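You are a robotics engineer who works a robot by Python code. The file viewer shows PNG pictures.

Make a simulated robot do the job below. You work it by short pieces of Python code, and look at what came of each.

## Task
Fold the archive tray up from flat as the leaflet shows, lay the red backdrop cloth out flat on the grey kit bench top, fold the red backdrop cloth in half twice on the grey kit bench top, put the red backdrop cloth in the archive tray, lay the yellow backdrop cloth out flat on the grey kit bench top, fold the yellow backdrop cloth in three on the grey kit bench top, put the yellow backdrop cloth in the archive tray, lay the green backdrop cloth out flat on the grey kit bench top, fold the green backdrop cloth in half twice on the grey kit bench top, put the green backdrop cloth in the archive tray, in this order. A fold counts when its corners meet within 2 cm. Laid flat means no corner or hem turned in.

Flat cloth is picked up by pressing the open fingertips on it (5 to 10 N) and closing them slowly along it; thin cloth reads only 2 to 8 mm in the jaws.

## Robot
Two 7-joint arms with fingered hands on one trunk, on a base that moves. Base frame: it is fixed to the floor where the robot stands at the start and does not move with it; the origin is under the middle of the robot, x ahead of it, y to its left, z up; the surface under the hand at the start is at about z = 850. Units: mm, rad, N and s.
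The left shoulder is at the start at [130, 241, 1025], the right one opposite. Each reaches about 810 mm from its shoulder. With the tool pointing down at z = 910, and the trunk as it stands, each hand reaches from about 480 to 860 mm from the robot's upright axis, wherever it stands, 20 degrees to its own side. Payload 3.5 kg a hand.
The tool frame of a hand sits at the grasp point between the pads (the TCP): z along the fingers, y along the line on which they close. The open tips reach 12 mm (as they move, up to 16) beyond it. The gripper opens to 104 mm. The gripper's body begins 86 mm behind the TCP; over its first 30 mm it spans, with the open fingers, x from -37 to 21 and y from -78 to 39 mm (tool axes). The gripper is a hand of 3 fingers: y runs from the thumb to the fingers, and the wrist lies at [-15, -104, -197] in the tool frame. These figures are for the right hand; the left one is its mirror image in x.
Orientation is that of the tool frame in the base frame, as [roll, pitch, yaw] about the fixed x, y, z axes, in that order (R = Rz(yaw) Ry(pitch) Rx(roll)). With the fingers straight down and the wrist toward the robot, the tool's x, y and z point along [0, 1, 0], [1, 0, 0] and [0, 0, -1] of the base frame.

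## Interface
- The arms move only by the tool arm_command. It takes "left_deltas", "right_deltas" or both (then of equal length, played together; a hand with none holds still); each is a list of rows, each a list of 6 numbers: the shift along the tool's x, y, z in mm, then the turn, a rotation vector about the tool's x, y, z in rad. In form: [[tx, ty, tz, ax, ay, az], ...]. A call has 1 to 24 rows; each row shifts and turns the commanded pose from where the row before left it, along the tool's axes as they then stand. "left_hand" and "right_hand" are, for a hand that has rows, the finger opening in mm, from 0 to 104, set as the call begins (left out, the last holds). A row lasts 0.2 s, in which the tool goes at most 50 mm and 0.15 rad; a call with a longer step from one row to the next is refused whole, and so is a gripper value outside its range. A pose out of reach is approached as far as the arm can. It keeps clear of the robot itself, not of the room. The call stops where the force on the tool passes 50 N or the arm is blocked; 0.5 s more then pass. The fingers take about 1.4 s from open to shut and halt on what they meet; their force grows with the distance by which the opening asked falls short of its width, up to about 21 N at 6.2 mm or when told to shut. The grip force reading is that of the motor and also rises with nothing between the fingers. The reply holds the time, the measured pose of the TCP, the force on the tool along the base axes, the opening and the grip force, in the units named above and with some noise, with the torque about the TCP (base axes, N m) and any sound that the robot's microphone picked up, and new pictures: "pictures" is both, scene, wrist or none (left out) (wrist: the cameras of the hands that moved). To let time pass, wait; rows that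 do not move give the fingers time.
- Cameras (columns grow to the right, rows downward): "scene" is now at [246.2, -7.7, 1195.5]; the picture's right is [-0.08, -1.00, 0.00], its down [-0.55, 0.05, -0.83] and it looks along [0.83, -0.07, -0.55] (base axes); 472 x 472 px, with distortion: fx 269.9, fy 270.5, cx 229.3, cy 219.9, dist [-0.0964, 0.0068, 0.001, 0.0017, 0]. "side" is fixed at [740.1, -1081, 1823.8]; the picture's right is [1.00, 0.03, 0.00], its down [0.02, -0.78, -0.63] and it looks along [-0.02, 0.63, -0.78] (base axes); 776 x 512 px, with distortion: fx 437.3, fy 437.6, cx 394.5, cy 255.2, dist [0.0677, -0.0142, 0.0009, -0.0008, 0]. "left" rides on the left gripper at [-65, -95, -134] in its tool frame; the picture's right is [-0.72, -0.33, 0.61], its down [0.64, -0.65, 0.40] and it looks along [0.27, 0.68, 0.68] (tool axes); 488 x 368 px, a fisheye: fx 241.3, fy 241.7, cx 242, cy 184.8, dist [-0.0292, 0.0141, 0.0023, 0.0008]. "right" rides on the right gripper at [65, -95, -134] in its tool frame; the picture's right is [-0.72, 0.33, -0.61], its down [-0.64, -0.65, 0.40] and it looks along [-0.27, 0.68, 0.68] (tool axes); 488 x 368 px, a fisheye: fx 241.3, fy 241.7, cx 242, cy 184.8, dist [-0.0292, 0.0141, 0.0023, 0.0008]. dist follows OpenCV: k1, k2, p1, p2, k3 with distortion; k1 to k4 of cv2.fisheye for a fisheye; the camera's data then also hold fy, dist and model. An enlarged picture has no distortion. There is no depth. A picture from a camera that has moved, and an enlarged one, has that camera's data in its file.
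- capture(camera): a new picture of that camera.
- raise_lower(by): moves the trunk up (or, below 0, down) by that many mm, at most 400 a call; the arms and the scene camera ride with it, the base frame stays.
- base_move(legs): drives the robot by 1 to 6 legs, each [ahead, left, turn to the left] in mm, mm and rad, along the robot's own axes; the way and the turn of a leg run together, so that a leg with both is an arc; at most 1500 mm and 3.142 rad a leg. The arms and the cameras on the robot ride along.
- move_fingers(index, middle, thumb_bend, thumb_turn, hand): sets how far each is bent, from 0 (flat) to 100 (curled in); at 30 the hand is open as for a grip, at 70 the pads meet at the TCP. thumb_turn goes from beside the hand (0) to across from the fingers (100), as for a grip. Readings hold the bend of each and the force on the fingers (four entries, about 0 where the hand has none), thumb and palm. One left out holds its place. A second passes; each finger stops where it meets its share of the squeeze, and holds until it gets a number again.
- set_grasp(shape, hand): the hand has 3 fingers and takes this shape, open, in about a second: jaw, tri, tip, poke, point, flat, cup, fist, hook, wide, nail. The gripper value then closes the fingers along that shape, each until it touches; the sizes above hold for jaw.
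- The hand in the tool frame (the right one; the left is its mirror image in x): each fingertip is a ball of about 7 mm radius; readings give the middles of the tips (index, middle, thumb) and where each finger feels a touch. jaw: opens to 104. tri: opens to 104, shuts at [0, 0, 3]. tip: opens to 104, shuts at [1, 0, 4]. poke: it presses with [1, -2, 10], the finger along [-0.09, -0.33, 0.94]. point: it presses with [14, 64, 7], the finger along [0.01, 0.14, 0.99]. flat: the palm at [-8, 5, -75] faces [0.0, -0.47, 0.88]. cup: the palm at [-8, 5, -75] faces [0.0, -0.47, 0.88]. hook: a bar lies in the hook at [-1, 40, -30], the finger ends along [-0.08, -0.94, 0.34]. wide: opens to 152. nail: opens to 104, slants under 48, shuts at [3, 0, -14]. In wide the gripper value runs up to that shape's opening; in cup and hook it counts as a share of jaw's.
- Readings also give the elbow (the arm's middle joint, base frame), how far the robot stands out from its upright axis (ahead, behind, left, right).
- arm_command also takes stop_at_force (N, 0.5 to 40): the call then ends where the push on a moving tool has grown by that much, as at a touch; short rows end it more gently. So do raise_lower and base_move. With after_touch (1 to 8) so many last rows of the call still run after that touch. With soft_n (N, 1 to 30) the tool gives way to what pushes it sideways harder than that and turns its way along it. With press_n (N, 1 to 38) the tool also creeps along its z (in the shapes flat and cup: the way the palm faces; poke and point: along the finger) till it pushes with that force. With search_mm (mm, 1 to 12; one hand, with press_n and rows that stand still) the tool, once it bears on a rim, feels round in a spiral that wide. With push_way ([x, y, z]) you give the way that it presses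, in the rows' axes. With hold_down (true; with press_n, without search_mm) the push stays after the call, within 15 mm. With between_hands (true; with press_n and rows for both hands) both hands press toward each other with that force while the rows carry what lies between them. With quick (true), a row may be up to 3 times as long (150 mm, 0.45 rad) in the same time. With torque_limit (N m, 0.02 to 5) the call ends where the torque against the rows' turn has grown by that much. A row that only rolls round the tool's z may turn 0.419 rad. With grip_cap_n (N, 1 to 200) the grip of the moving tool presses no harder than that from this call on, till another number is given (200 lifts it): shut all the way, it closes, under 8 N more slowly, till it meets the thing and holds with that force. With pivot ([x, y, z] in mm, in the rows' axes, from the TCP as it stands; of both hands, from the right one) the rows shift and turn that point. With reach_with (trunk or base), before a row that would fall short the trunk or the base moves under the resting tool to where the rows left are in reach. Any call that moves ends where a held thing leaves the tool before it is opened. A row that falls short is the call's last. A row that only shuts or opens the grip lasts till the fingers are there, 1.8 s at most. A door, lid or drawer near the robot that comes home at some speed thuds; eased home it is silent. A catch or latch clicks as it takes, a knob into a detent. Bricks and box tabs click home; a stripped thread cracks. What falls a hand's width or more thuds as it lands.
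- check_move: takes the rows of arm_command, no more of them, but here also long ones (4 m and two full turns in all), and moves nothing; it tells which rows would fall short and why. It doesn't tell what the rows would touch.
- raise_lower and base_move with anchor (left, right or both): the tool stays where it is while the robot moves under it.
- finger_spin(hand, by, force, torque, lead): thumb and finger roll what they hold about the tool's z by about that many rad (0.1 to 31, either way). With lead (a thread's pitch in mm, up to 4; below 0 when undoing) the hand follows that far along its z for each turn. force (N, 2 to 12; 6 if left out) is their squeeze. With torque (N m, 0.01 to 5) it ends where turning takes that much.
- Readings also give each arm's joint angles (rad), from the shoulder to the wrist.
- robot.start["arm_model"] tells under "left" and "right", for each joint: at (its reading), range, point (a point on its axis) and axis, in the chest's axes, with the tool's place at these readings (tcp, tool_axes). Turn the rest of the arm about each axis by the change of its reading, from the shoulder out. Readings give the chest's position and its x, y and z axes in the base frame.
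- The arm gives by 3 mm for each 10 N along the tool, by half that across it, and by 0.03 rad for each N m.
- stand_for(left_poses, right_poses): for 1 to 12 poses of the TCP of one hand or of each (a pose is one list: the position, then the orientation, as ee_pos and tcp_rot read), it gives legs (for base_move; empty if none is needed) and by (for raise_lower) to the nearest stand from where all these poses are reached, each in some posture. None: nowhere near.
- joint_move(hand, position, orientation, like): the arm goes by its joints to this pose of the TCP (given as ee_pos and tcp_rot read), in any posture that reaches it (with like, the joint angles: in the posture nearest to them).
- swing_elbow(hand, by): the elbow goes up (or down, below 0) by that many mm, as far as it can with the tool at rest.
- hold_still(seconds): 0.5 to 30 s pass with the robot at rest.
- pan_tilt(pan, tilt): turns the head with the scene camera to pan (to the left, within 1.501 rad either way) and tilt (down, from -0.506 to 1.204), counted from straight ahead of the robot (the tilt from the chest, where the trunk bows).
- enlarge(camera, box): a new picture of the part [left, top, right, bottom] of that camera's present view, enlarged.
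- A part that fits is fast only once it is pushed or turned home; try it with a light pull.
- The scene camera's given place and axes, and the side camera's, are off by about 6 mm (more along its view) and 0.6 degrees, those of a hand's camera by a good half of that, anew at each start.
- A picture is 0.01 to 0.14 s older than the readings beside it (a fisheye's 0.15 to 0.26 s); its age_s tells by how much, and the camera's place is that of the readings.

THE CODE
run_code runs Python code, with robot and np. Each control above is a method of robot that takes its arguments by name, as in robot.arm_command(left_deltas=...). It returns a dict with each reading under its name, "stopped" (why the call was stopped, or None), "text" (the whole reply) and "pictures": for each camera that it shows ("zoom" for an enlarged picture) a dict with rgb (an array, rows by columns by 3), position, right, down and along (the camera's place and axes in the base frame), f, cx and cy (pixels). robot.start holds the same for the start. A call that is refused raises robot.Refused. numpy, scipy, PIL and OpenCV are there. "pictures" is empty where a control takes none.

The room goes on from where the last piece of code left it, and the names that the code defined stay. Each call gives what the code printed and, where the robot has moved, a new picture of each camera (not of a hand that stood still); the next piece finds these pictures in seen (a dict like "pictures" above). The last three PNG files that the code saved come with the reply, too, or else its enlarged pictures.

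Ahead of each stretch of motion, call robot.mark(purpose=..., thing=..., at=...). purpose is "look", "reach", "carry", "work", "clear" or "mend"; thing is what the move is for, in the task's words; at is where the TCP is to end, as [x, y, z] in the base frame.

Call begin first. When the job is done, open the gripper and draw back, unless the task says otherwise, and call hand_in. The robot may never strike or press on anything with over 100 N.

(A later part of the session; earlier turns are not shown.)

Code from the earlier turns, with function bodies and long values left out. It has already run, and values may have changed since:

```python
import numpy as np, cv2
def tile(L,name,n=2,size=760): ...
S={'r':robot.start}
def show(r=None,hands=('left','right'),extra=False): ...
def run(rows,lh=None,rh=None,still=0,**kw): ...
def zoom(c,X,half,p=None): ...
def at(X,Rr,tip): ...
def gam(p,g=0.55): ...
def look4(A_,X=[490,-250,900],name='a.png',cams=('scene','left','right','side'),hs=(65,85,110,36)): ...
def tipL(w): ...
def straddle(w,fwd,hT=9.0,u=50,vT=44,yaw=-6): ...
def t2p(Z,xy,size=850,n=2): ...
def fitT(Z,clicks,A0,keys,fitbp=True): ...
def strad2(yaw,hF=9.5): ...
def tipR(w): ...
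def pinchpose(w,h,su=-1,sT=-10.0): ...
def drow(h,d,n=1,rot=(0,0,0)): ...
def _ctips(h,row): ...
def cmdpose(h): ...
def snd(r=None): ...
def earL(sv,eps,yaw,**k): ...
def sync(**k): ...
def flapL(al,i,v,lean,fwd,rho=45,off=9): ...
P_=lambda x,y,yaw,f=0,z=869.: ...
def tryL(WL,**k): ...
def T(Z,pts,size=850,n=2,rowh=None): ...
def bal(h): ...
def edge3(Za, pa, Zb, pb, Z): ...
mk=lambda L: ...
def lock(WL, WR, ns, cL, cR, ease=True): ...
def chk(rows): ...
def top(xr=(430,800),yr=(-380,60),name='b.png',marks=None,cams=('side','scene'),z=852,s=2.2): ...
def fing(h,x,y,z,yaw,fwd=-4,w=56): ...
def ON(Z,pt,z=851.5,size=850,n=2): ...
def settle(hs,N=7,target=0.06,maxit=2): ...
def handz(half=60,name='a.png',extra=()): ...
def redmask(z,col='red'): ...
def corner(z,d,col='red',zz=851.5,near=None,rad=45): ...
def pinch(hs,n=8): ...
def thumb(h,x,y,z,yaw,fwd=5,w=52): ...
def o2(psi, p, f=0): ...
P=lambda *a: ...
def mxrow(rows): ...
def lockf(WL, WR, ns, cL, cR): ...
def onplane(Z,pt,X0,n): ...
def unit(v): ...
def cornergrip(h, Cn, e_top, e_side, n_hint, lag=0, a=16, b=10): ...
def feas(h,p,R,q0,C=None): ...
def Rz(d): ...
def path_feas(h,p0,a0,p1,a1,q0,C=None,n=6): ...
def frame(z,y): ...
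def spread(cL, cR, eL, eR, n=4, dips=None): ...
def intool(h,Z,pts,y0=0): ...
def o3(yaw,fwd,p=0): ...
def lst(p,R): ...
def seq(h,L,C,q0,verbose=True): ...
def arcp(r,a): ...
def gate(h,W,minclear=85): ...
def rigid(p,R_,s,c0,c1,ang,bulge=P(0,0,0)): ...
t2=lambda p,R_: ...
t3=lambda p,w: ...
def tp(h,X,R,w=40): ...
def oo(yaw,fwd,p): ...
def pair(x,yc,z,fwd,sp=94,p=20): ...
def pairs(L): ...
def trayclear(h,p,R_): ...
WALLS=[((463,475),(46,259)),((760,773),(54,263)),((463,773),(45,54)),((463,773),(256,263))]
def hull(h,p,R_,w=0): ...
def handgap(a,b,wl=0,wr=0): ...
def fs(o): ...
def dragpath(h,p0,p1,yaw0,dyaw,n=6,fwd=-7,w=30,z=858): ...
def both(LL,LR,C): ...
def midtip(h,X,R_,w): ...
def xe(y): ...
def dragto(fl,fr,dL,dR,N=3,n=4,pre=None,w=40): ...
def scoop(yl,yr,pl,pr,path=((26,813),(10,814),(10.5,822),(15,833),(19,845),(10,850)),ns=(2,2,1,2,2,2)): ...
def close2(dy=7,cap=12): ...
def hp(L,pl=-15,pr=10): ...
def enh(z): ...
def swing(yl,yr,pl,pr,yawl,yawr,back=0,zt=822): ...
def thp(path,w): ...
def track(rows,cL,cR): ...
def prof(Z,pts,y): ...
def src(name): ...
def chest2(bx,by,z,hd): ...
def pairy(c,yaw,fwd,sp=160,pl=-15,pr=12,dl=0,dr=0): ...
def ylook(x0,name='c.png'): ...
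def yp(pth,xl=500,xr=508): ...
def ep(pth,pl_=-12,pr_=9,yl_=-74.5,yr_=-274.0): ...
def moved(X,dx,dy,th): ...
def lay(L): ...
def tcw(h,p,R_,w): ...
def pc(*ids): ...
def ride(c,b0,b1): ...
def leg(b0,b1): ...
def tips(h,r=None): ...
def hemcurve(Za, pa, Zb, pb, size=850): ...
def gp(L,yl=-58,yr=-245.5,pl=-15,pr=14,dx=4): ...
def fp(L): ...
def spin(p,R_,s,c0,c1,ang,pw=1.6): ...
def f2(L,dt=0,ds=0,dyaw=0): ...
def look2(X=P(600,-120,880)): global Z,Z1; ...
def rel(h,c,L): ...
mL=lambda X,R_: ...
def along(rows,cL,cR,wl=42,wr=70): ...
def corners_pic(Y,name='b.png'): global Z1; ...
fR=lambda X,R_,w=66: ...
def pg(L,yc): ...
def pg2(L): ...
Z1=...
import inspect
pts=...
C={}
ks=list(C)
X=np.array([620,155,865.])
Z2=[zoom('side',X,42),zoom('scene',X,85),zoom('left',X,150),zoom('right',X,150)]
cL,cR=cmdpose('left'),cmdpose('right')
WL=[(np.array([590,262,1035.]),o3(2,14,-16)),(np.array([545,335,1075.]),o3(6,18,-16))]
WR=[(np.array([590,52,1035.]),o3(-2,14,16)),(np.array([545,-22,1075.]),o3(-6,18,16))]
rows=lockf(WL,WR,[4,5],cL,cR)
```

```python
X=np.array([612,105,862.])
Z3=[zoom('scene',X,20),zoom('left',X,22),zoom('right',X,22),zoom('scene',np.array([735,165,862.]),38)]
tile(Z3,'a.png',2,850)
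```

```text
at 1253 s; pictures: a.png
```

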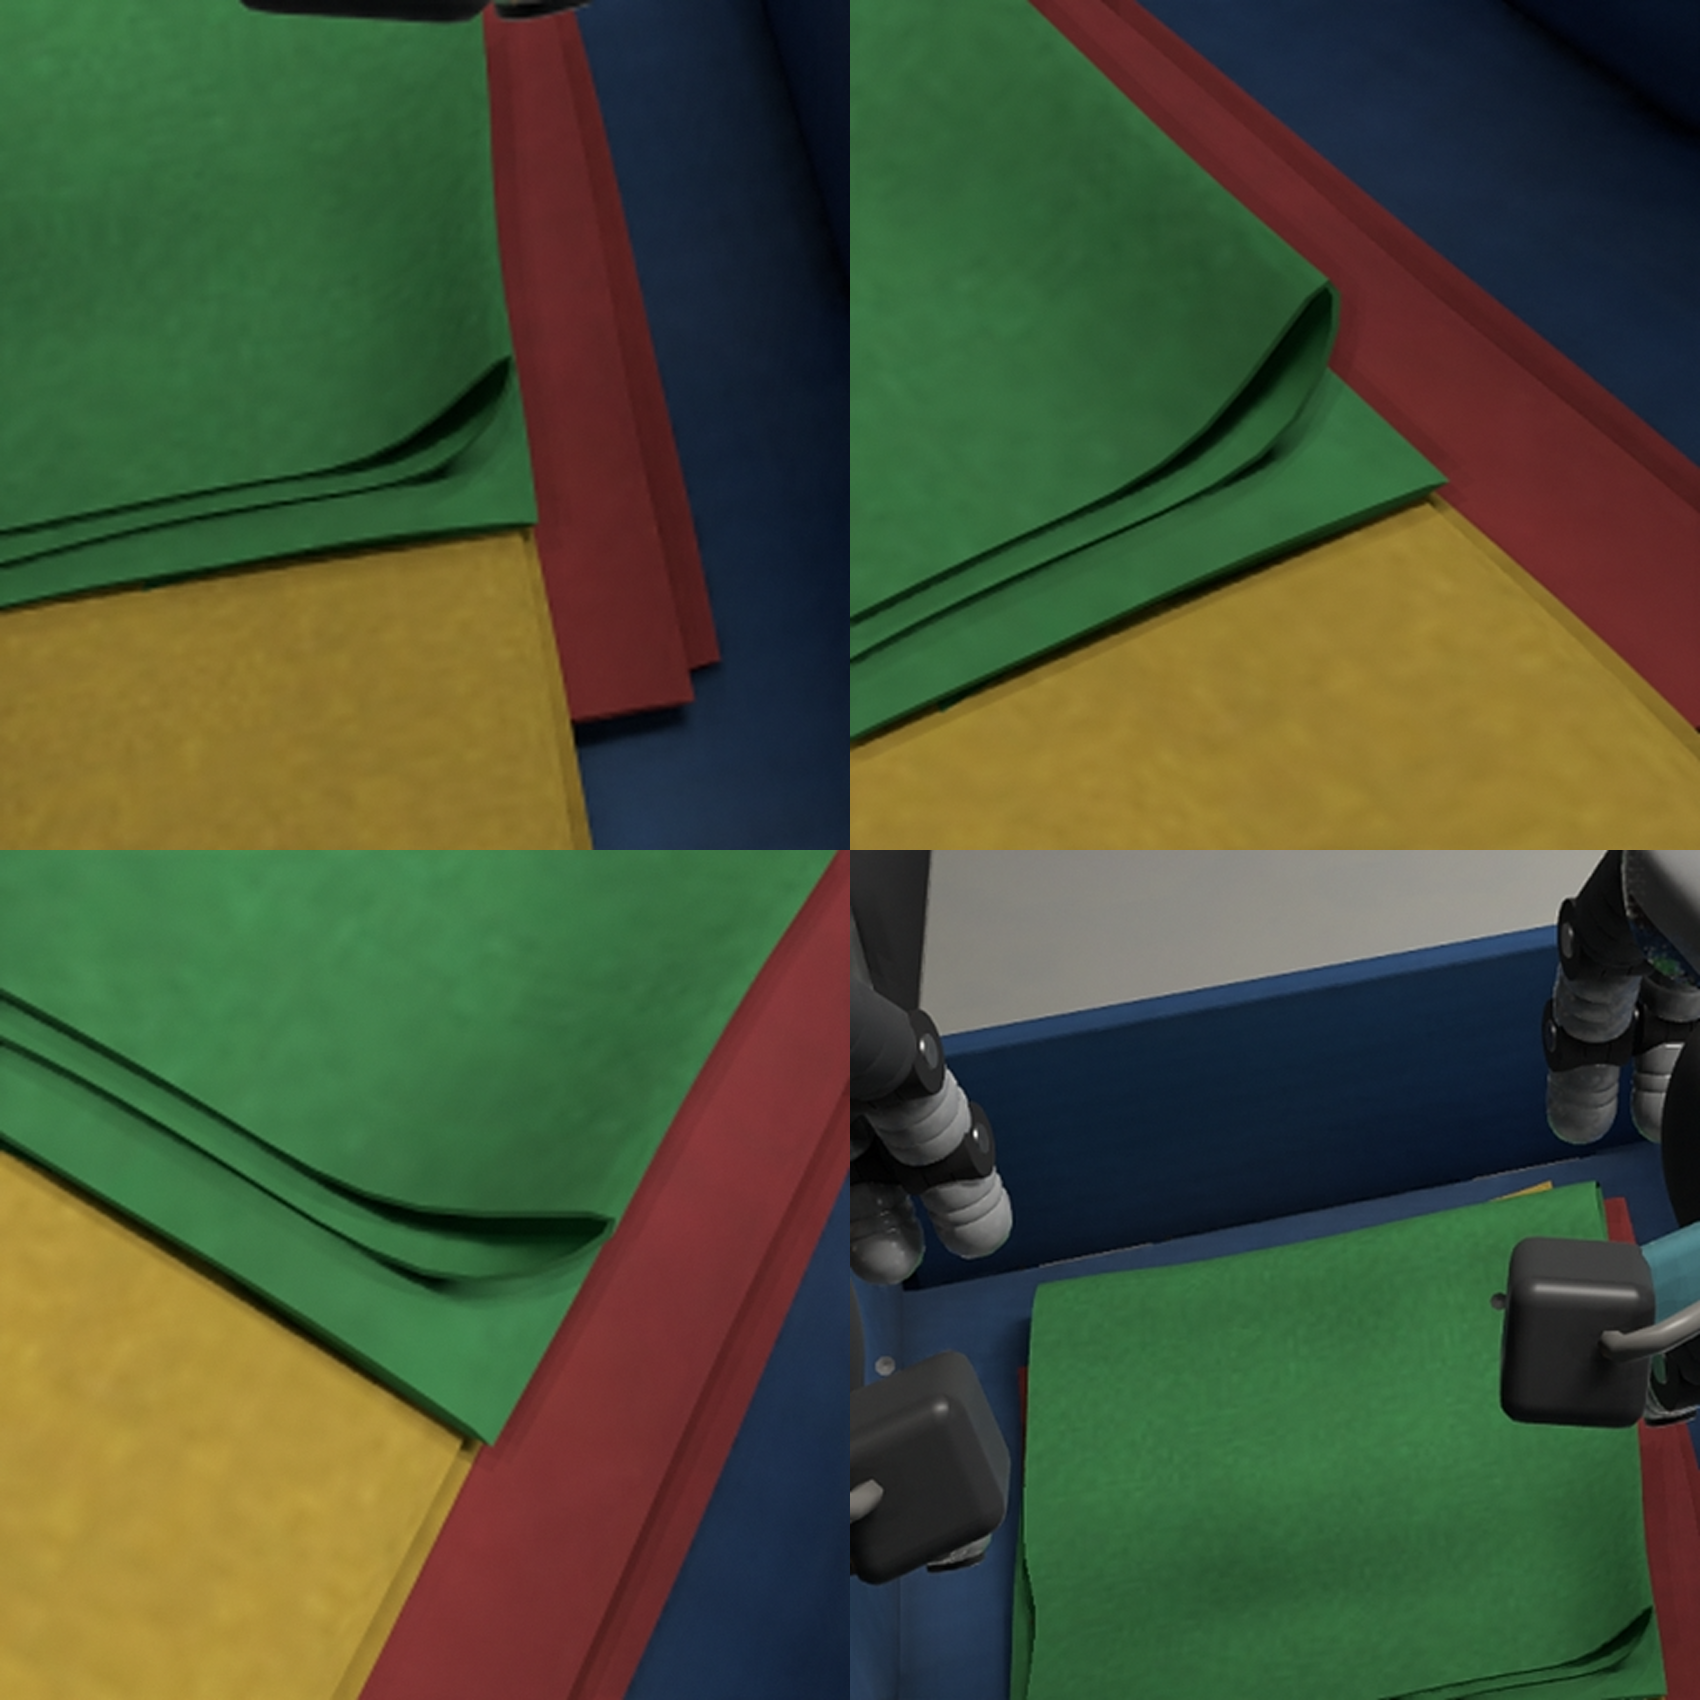

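```python
A=T(Z3,[(511,358),(1332,284),(613,1220)])
B=T(Z3,[(536,523),(1447,482),(493,1444)])
print(A-B,np.linalg.norm(A-B))
C1=T(Z3,[(380,452),(1150,470),(370,1195)])
```

```text
[613.5  96.1 872.2] [0.5 0.6 1. ] [[627.8, 94.5], [624.0, 87.2], [625.6, 94.4]]
[602.8  95.8 855.8] [0.3 0.5 0.7] [[605.7, 95.5], [604.4, 93.8], [605.8, 95.3]]
[10.7  0.3 16.4] 19.52750217684763
[615.4 112.5 855.8] [0.9 0.8 0.8] [[619.2, 111.4], [616.9, 111.3], [618.3, 113.0]]
at 1253 s; pictures: none, as the robot has not moved
```

```python
cL,cR=cmdpose('left'),cmdpose('right')
th=np.array(S['r']['right_fingertips'][2]);FT=np.array(S['r']['right_fingertips'])
for fw,p_ in [(12,16),(12,10),(10,8),(12,4)]:
    Rr=o3(0,fw,p_);print(fw,p_)
    for c in [(620,102,930),(620,102,886),(620,91,864.5)]:
        p=np.array(c)-Rr@th
        print('  ',p.round(1),(p+FT@Rr.T).round(0).tolist(),tcw('right',p,Rr,42),handgap(cL,(p,Rr),42,42))
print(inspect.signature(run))
```

```text
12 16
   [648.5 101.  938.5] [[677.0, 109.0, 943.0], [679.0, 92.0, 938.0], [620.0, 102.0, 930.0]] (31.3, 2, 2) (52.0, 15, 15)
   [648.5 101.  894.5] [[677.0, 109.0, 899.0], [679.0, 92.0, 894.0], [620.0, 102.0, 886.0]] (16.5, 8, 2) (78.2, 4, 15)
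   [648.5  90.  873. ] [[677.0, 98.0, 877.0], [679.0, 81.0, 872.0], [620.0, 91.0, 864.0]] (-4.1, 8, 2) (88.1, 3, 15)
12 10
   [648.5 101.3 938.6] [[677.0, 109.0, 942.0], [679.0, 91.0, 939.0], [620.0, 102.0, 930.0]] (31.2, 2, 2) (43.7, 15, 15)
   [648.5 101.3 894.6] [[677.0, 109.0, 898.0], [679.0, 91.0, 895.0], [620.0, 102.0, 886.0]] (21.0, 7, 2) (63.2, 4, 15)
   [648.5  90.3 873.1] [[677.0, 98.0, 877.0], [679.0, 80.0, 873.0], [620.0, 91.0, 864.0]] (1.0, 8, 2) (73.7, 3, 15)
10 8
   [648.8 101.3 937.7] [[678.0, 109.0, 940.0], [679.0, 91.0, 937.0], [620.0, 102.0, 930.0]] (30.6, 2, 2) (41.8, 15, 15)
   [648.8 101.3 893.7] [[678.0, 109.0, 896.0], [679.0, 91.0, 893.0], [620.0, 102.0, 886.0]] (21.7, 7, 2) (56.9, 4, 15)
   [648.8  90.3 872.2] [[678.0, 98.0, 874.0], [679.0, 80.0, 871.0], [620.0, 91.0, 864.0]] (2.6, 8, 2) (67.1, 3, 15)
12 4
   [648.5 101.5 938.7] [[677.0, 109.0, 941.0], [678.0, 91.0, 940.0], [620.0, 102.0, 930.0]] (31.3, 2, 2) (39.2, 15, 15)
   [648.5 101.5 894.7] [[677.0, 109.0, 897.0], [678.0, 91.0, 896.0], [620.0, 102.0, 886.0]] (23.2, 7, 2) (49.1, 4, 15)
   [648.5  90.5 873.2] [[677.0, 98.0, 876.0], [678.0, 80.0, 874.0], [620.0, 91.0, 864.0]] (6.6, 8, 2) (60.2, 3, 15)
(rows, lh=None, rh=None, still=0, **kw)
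at 1253 s; pictures: scene, side
```

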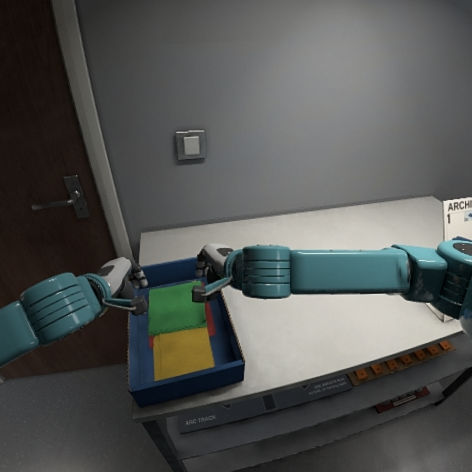

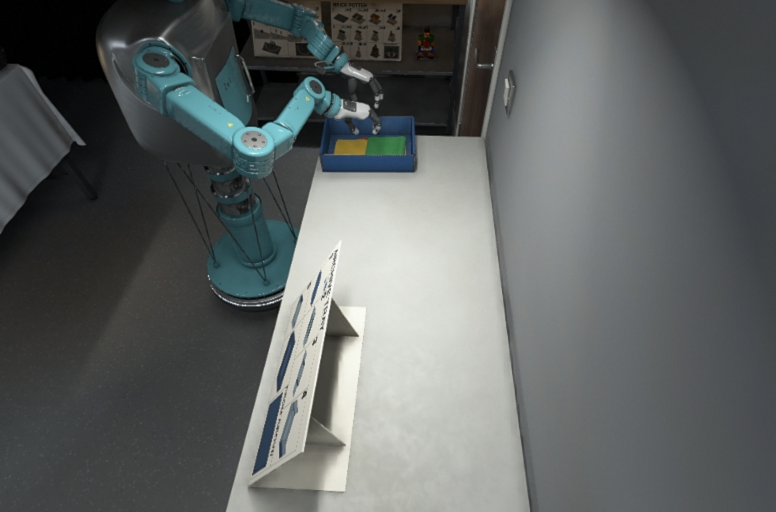

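```python
print(WALLS)
for yw,fw,p_ in [(0,12,0),(6,12,4),(10,12,4),(10,12,8),(15,12,8),(8,12,0)]:
    Rr=o3(yw,fw,p_);print(yw,fw,p_)
    W=[]
    for c in [(620,102,930),(620,102,886),(620,91,864.5)]:
        p=np.array(c)-Rr@th;W.append((p,Rr))
        print('  ',p.round(1),(p+FT@Rr.T).round(0).tolist(),tcw('right',p,Rr,42),handgap(cL,(p,Rr),42,42))
    gate('right',W)
```

```text
[((463, 475), (46, 259)), ((760, 773), (54, 263)), ((463, 773), (45, 54)), ((463, 773), (256, 263))]
0 12 0
   [648.5 101.7 938.7] [[678.0, 109.0, 941.0], [678.0, 91.0, 941.0], [620.0, 102.0, 930.0]] (31.5, 2, 2) (38.7, 15, 15)
   [648.5 101.7 894.7] [[678.0, 109.0, 897.0], [678.0, 91.0, 897.0], [620.0, 102.0, 886.0]] (24.7, 7, 2) (40.4, 4, 15)
   [648.5  90.7 873.2] [[678.0, 98.0, 876.0], [678.0, 80.0, 875.0], [620.0, 91.0, 864.0]] (10.5, 8, 2) (51.9, 3, 15)
right [(0.0, 0.0, 0.69, 6.0, 356.0), (0.0, 0.0, 0.77, 6.0, 359.0), (0.0, 0.0, 0.8, 2.0, 354.0)]
6 12 4
   [648.4 104.5 938.7] [[676.0, 115.0, 941.0], [679.0, 97.0, 940.0], [620.0, 102.0, 930.0]] (37.0, 2, 2) (42.3, 15, 15)
   [648.4 104.5 894.7] [[676.0, 115.0, 897.0], [679.0, 97.0, 896.0], [620.0, 102.0, 886.0]] (30.1, 7, 2) (60.2, 4, 15)
   [648.4  93.5 873.2] [[676.0, 104.0, 876.0], [679.0, 86.0, 874.0], [620.0, 91.0, 864.0]] (11.4, 5, 2) (71.5, 3, 15)
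right [(0.0, 0.0, 0.79, 4.0, 342.0), (0.0, 0.0, 0.85, 2.0, 345.0), (0.0, 0.0, 0.87, 2.0, 341.0)]
10 12 4
   [648.2 106.5 938.7] [[675.0, 119.0, 941.0], [679.0, 101.0, 940.0], [620.0, 102.0, 930.0]] (38.2, 3, 2) (45.4, 15, 15)
   [648.2 106.5 894.7] [[675.0, 119.0, 897.0], [679.0, 101.0, 896.0], [620.0, 102.0, 886.0]] (28.5, 4, 2) (67.7, 4, 15)
   [648.2  95.5 873.2] [[675.0, 108.0, 876.0], [679.0, 90.0, 874.0], [620.0, 91.0, 864.0]] (9.0, 5, 2) (79.0, 3, 15)
right [(0.0, 0.0, 0.79, 4.0, 339.0), (0.0, 0.0, 0.87, 2.0, 342.0), (0.0, 0.0, 0.88, 2.0, 338.0)]
10 12 8
   [648.2 106.3 938.7] [[675.0, 119.0, 942.0], [680.0, 102.0, 939.0], [620.0, 102.0, 930.0]] (37.1, 3, 2) (50.3, 15, 15)
   [648.2 106.3 894.7] [[675.0, 119.0, 898.0], [680.0, 102.0, 895.0], [620.0, 102.0, 886.0]] (24.5, 5, 2) (76.5, 4, 15)
   [648.2  95.3 873.2] [[675.0, 108.0, 876.0], [680.0, 91.0, 874.0], [620.0, 91.0, 864.0]] (3.9, 5, 2) (87.2, 3, 15)
right [(0.0, 0.0, 0.79, 4.0, 334.0), (0.0, 0.0, 0.87, 4.0, 336.0), (0.0, 0.0, 0.91, 4.0, 333.0)]
15 12 8
   [647.7 108.7 938.7] [[674.0, 124.0, 942.0], [679.0, 107.0, 939.0], [620.0, 102.0, 930.0]] (36.3, 3, 2) (56.1, 15, 15)
   [647.7 108.7 894.7] [[674.0, 124.0, 898.0], [679.0, 107.0, 895.0], [620.0, 102.0, 886.0]] (22.4, 5, 2) (85.5, 4, 15)
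   [647.7  97.7 873.2] [[674.0, 113.0, 876.0], [679.0, 96.0, 874.0], [620.0, 91.0, 864.0]] (1.1, 5, 2) (96.0, 3, 15)
right [(0.0, 0.0, 0.8, 4.0, 332.0), (0.0, 0.0, 0.89, 4.0, 334.0), (0.0, 0.0, 0.92, 4.0, 331.0)]
8 12 0
   [648.3 105.7 938.7] [[676.0, 117.0, 941.0], [679.0, 99.0, 941.0], [620.0, 102.0, 930.0]] (39.0, 2, 2) (41.1, 15, 15)
   [648.3 105.7 894.7] [[676.0, 117.0, 897.0], [679.0, 99.0, 897.0], [620.0, 102.0, 886.0]] (32.6, 4, 2) (55.7, 4, 15)
   [648.3  94.7 873.2] [[676.0, 106.0, 876.0], [679.0, 88.0, 875.0], [620.0, 91.0, 864.0]] (15.2, 5, 2) (67.5, 3, 15)
right [(0.0, 0.0, 0.8, 4.0, 348.0), (0.0, 0.0, 0.82, 2.0, 350.0), (0.0, 0.0, 0.84, 2.0, 346.0)]
at 1253 s; pictures: none, as the robot has not moved
```

```python
Rr=o3(8,12,0)
W=[(np.array([616,102,935.])-Rr@th,o3(7,12,2)),(np.array([620,102,888.])-Rr@th,Rr)]
rows=lockf(None,W,[4,3],cL,cR)
if chk(rows) and gate('right',W):
    robot.mark(purpose='reach',thing='green backdrop cloth: the raised fold end in the archive tray',at=[float(v) for v in W[-1][0].round()])
    run(rows,still=1); show(S['r'])
    c=cmdpose('right');print(c[0], (c[0]+c[1]@th).round(1))
    X=np.array([615,100,870.])
    Z3=[zoom('scene',X,24),zoom('left',X,28),zoom('right',X,45),zoom('side',X,14)]
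    tile(Z3,'a.png',2,850)
```

```text
7 rows [(np.float64(17.0), np.float64(0.087))] every row is in reach
right fingertips at the last pose, as now bent (base frame): [[677.0, 116.0, 899.0], [679.0, 99.0, 899.0], [620.0, 102.0, 888.0]]
right [(0.0, 0.0, 0.77, 4.0, 344.0), (0.0, 0.0, 0.82, 2.0, 350.0)]
t 1254.5 stopped: None base [79.3, 156.8, 0.0]
  left [611.7 222.2 989.1] z [ 0.2 -0.3 -0.9] y [1.  0.  0.2] F [0.7, -0.3, 0.4] w 42.3 g 0.0 ff [0.0, 0.1, 0.2, 0.0, 0.1, 0.0]
  right [649.3 105.6 895.7] z [ 0.2  0.  -1. ] y [1.  0.1 0.2] F [-0.3, -0.2, 0.0] w 42.3 g 0.0 ff [0.0, 0.1, 0.0, 0.0, 0.0, 0.1]
   right joints allow a turn about the tool's z of : [1.222, -0.873]
   stops so far : 2, the hardest at 67 N
[648.5 105.4 896.9] [620.2 101.7 888.1]
at 1254 s; pictures: scene, right, side, a.png
```

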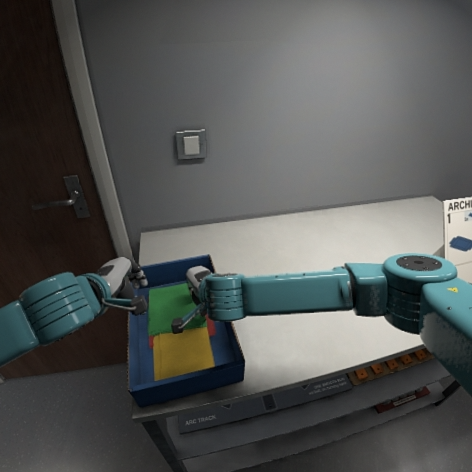

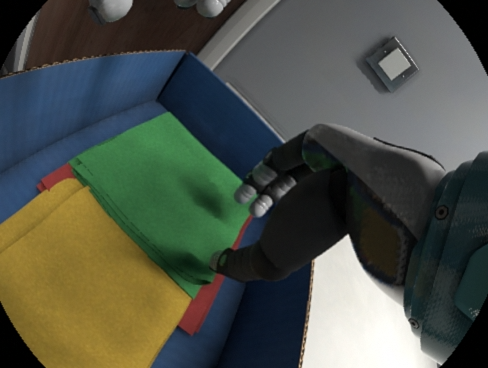

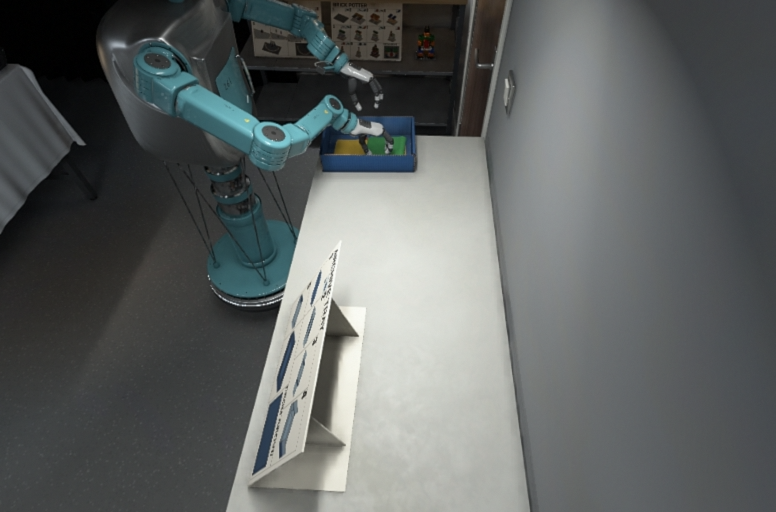

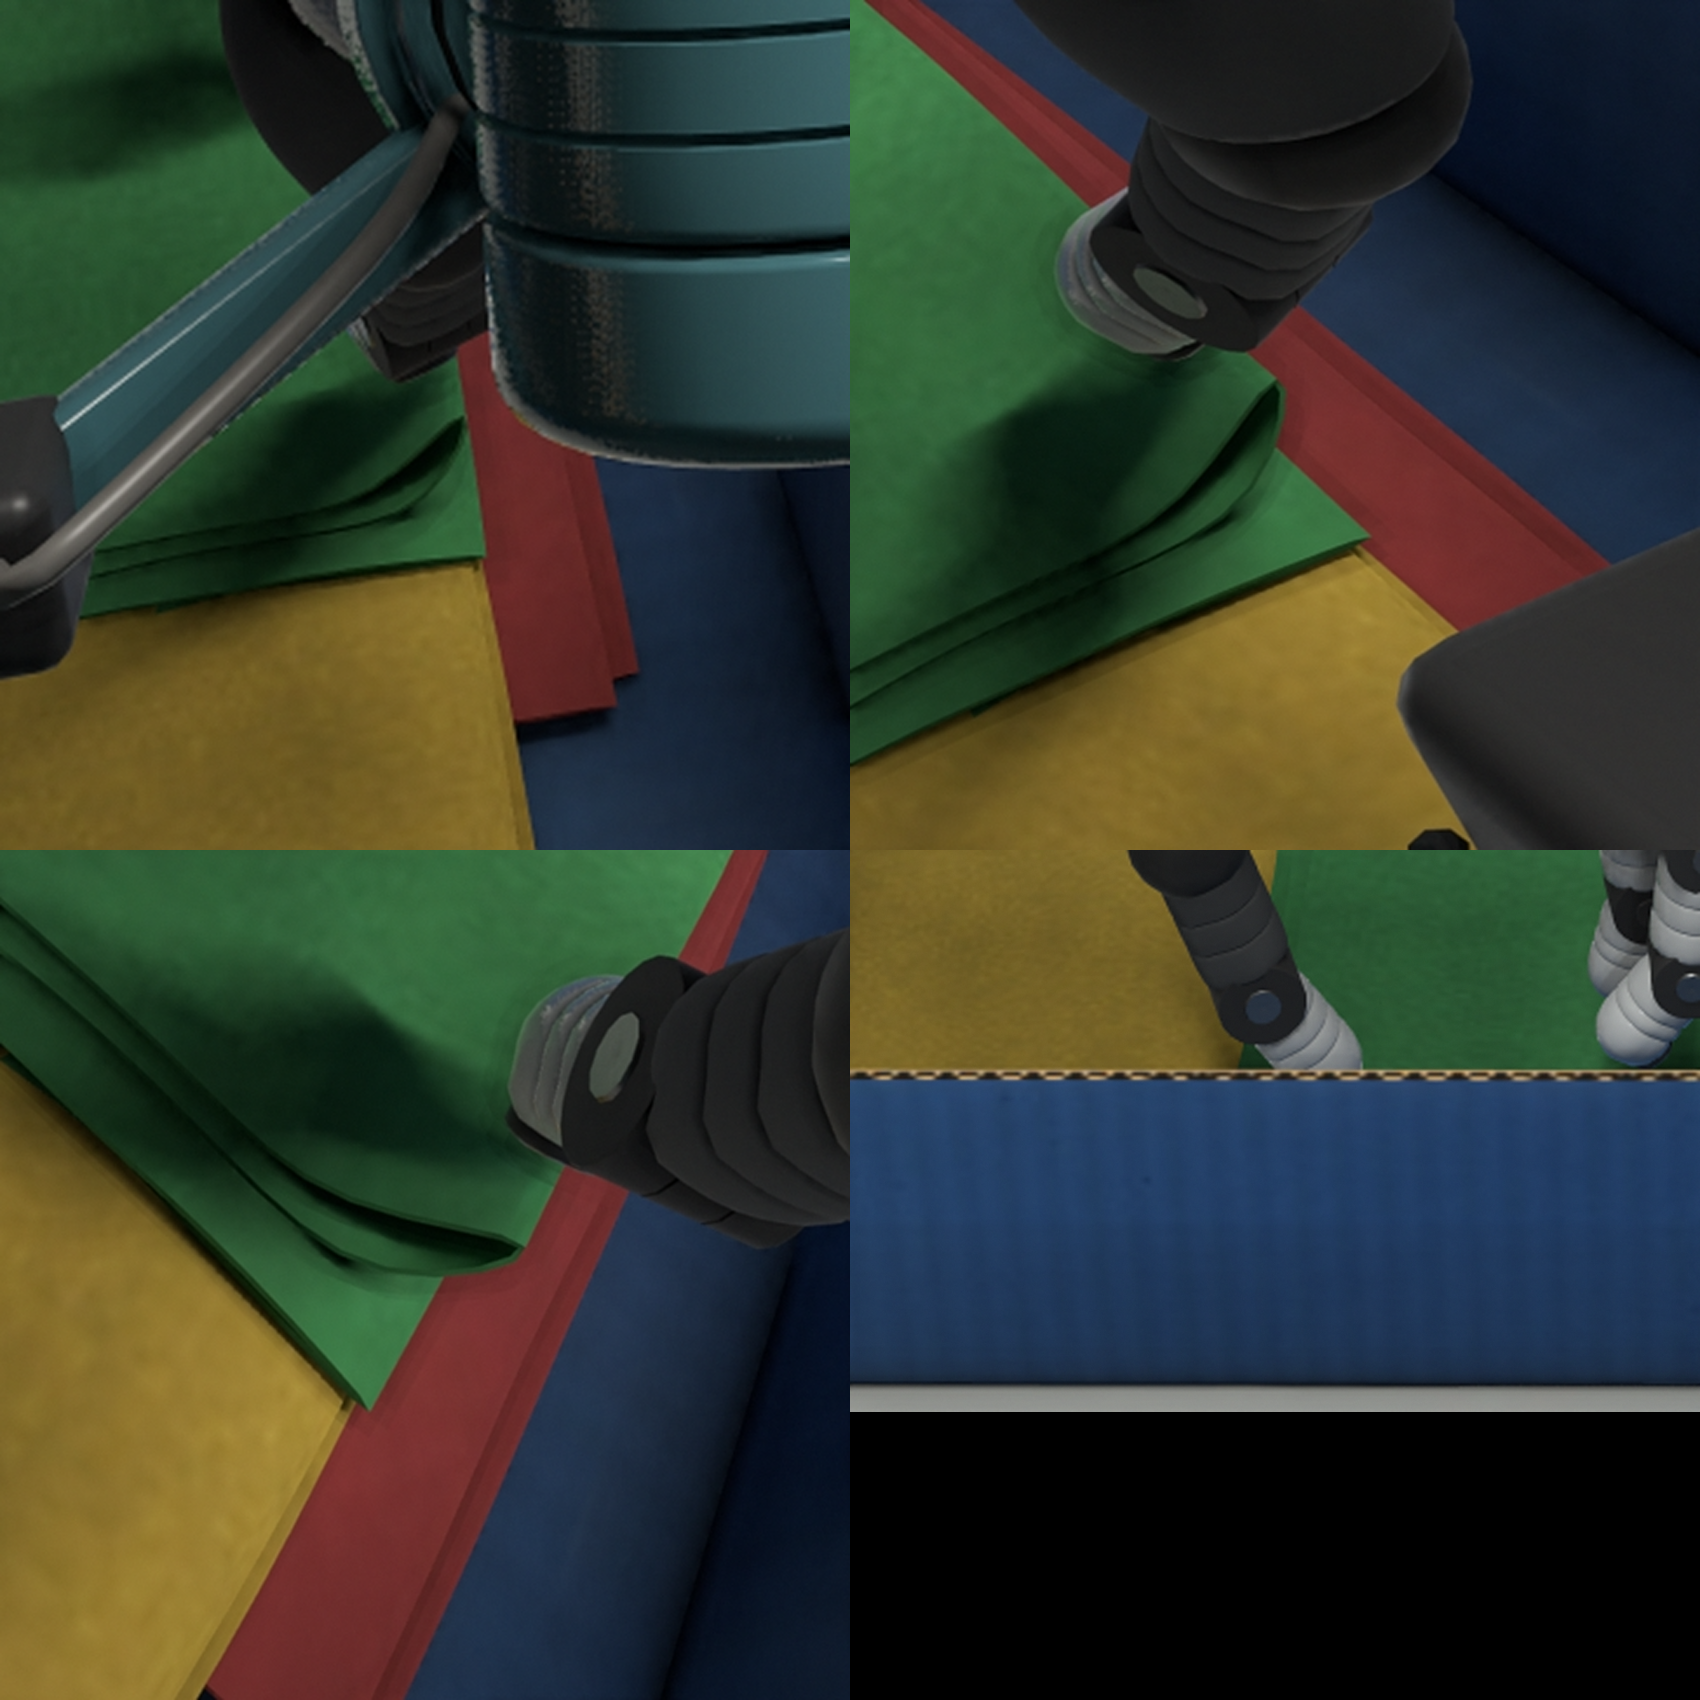

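```python
cR=cmdpose('right')
W=[(np.array(c)-Rr@th,Rr) for c in [(619.5,100.5,878.),(619,96.5,869.),(618.5,93,864.5)]]
rows=lockf(None,W,[2,2,2],cL,cR)
if chk(rows):
    robot.mark(purpose='work',thing='green backdrop cloth: smooth the raised fold end down',at=[float(v) for v in W[-1][0].round()])
    run(rows,stop_at_force=3); show(S['r'])
    c=cmdpose('right');print(c[0], (c[0]+c[1]@th).round(1))
    X=np.array([612,98,860.])
    Z3=[zoom('scene',X,24),zoom('left',X,28),zoom('right',X,45),zoom('left',np.array([612,222,860.]),28)]
    tile(Z3,'a.png',2,850)
```

```text
6 rows [(np.float64(5.3), np.float64(0.0))] every row is in reach
right fingertips at the last pose, as now bent (base frame): [[675.0, 107.0, 876.0], [677.0, 91.0, 876.0], [618.0, 93.0, 864.0]]
t 1256.3 stopped: stopped in row 6 (right hand): the force on the tool changed by as much as was asked; the commanded pose now lies on the row's line, as far along as the tool got base [79.3, 156.8, 0.0]
  left [611.5 222.1 989. ] z [ 0.2 -0.3 -0.9] y [1.  0.  0.2] F [-0.8, -0.2, 0.5] w 42.3 g 0.0 ff [0.0, 0.0, 0.0, 0.0, 0.0, 0.0]
  right [648.3 101.6 875.8] z [ 0.2  0.  -1. ] y [1.  0.1 0.2] F [-0.5, 0.1, 1.4] w 43.0 g 0.0 ff [0.0, 0.1, 0.0, 0.1, 0.1, 0.0]
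   right joints allow a turn about the tool's z of : [1.222, -1.047]
   stops so far : 2, the hardest at 67 N
   stopped in row 6 (right hand) : the force on the tool changed by as much as was asked; the commanded pose now lies on the row's line, as far along as the tool got
[647.2 100.4 876.9] [618.9  96.7 868.2]
at 1256 s; pictures: scene, right, side, a.png
```

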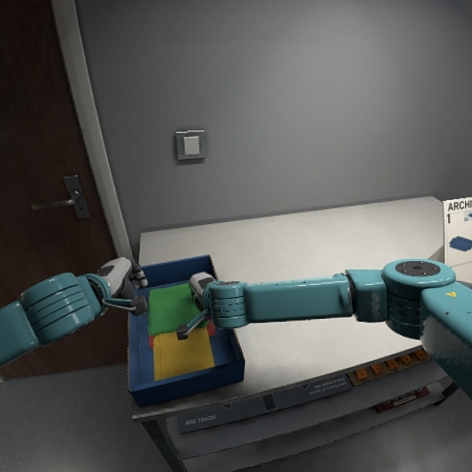

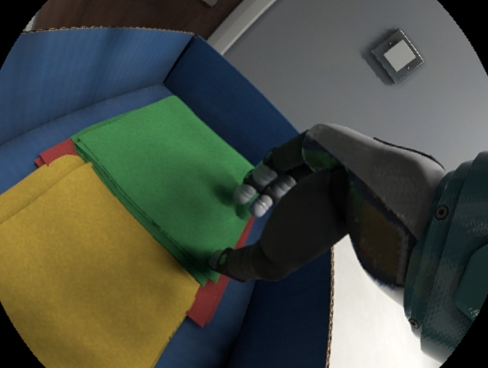

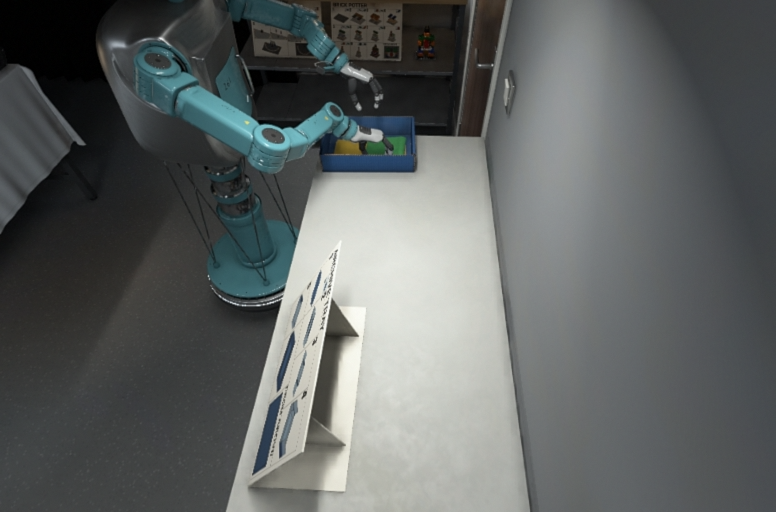

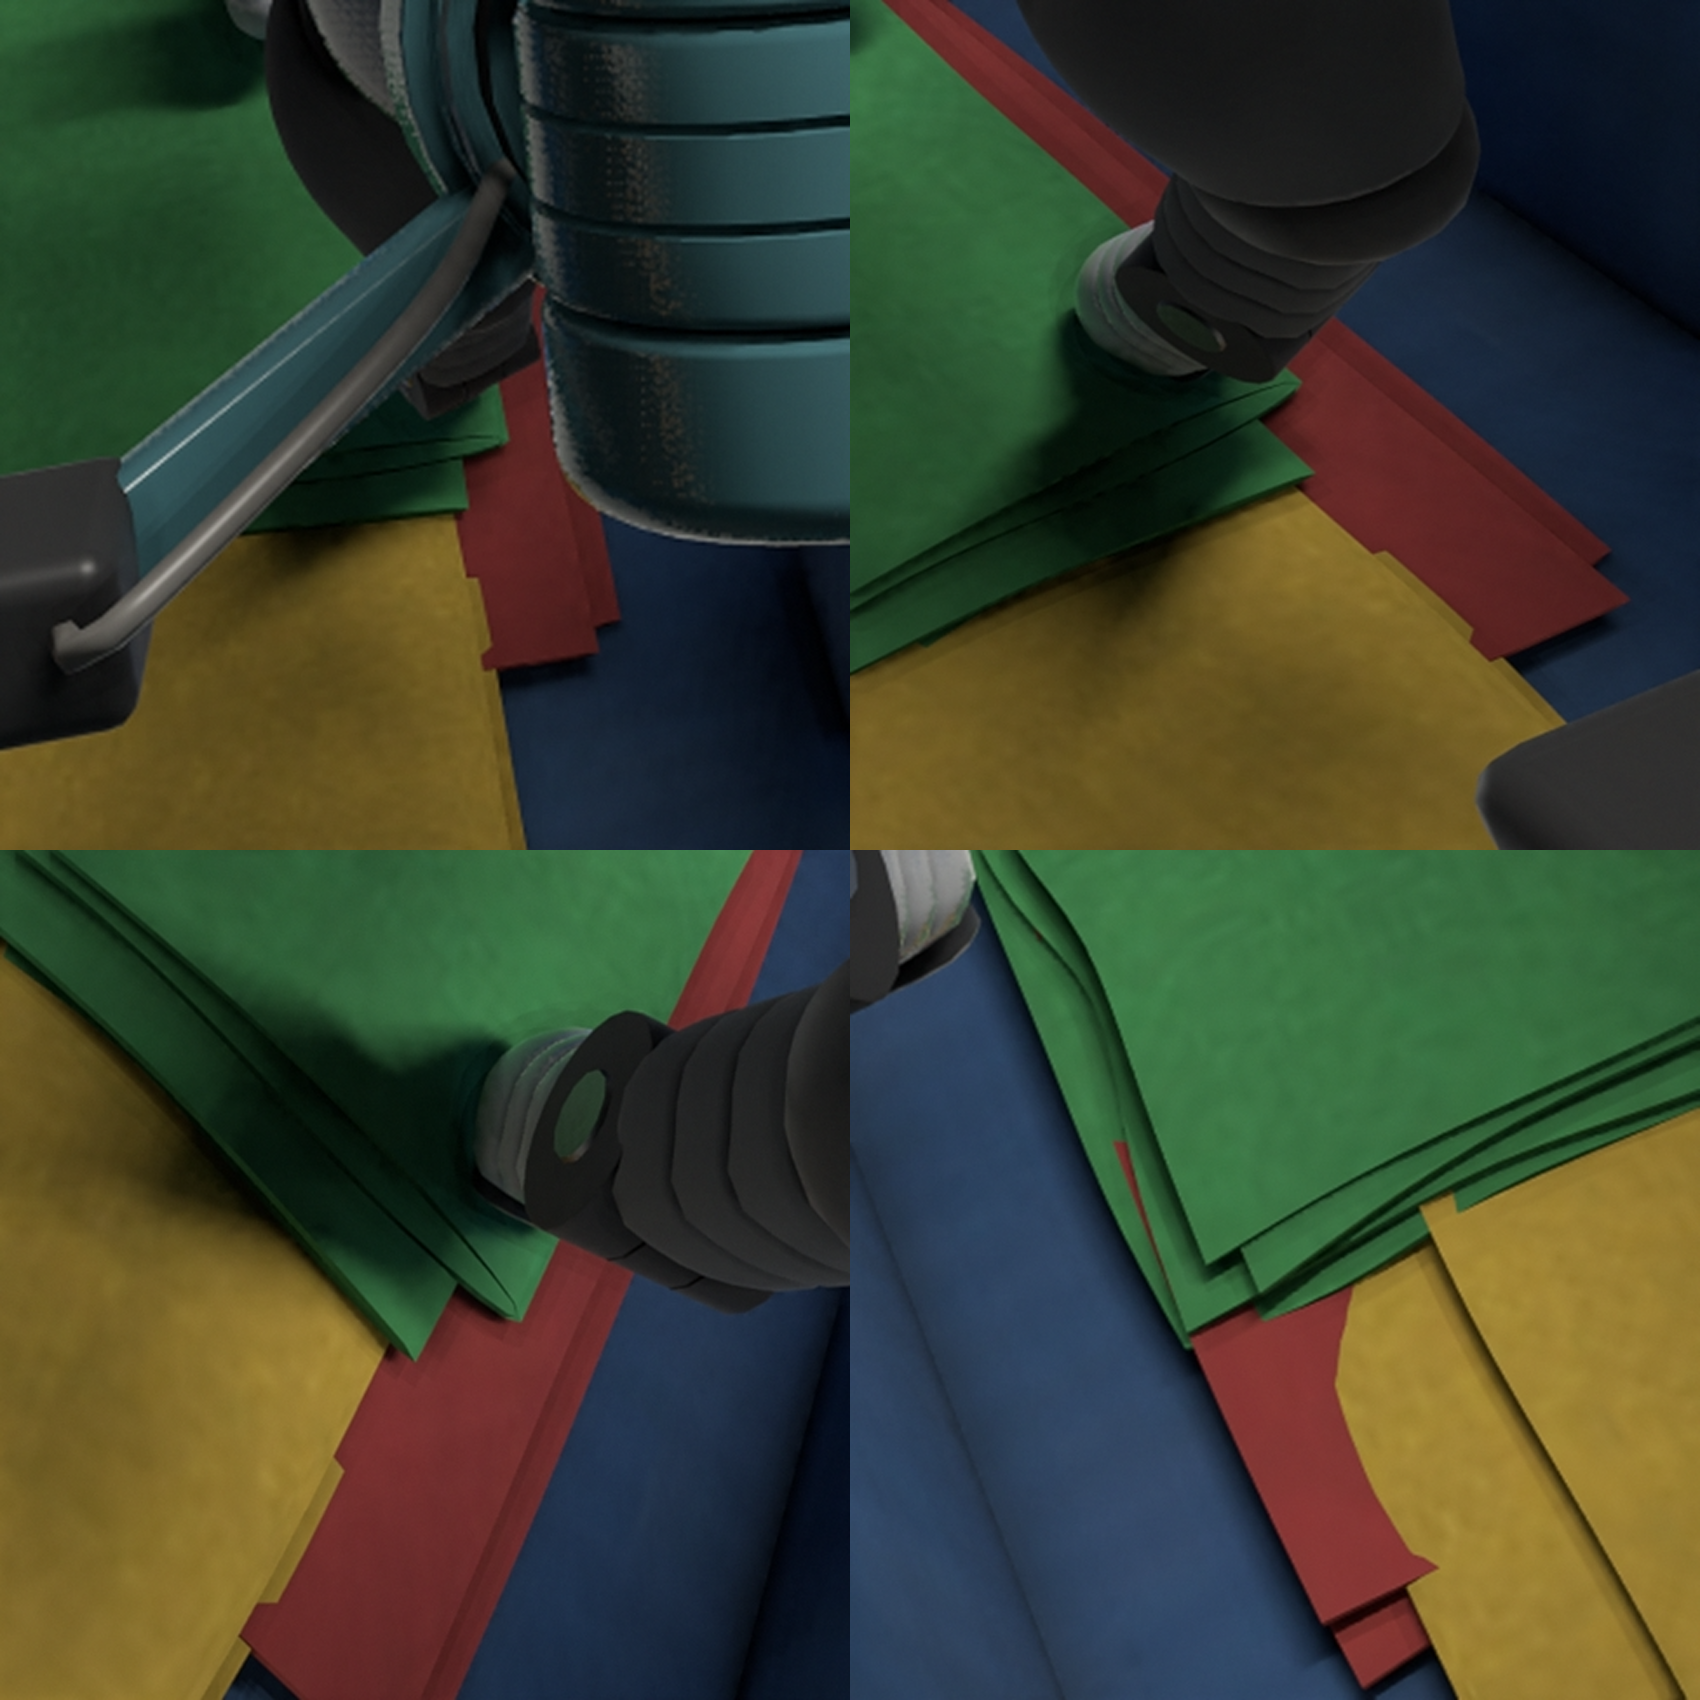

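```python
cR=cmdpose('right')
W=[(cR[0]+P(0,0,10),Rr),(cR[0]+P(-3,2,55),Rr)]
rows=lockf(None,W,[2,2],cL,cR)
if chk(rows):
    robot.mark(purpose='clear',thing='green backdrop cloth in the archive tray',at=[float(v) for v in W[-1][0].round()])
    run(rows); show(S['r'])
    X=np.array([612,98,860.]);Y=np.array([612,222,860.])
    Z3=[zoom('right',X,30),zoom('left',X,22),zoom('right',Y,26),zoom('left',Y,22)]
    tile(Z3,'a.png',2,850)
```

```text
4 rows [(np.float64(28.4), np.float64(0.0))] every row is in reach
right fingertips at the last pose, as now bent (base frame): [[672.0, 112.0, 934.0], [675.0, 96.0, 934.0], [616.0, 98.0, 923.0]]
t 1257.7 stopped: None base [79.3, 156.8, 0.0]
  left [611.9 222.3 989.2] z [ 0.2 -0.3 -0.9] y [1.  0.  0.2] F [0.8, -0.4, -0.7] w 42.3 g 0.1 ff [0.0, 0.0, 0.1, 0.0, 0.0, 0.0]
  right [643.4 102.4 931.5] z [ 0.2  0.  -1. ] y [1.  0.1 0.2] F [-0.7, 0.8, 0.1] w 43.1 g 0.0 ff [0.0, 0.0, 0.0, 0.0, 0.1, 0.0]
   right joints allow a turn about the tool's z of : [2.094, -0.873]
   stops so far : 2, the hardest at 67 N
at 1258 s; pictures: scene, right, side, a.png
```

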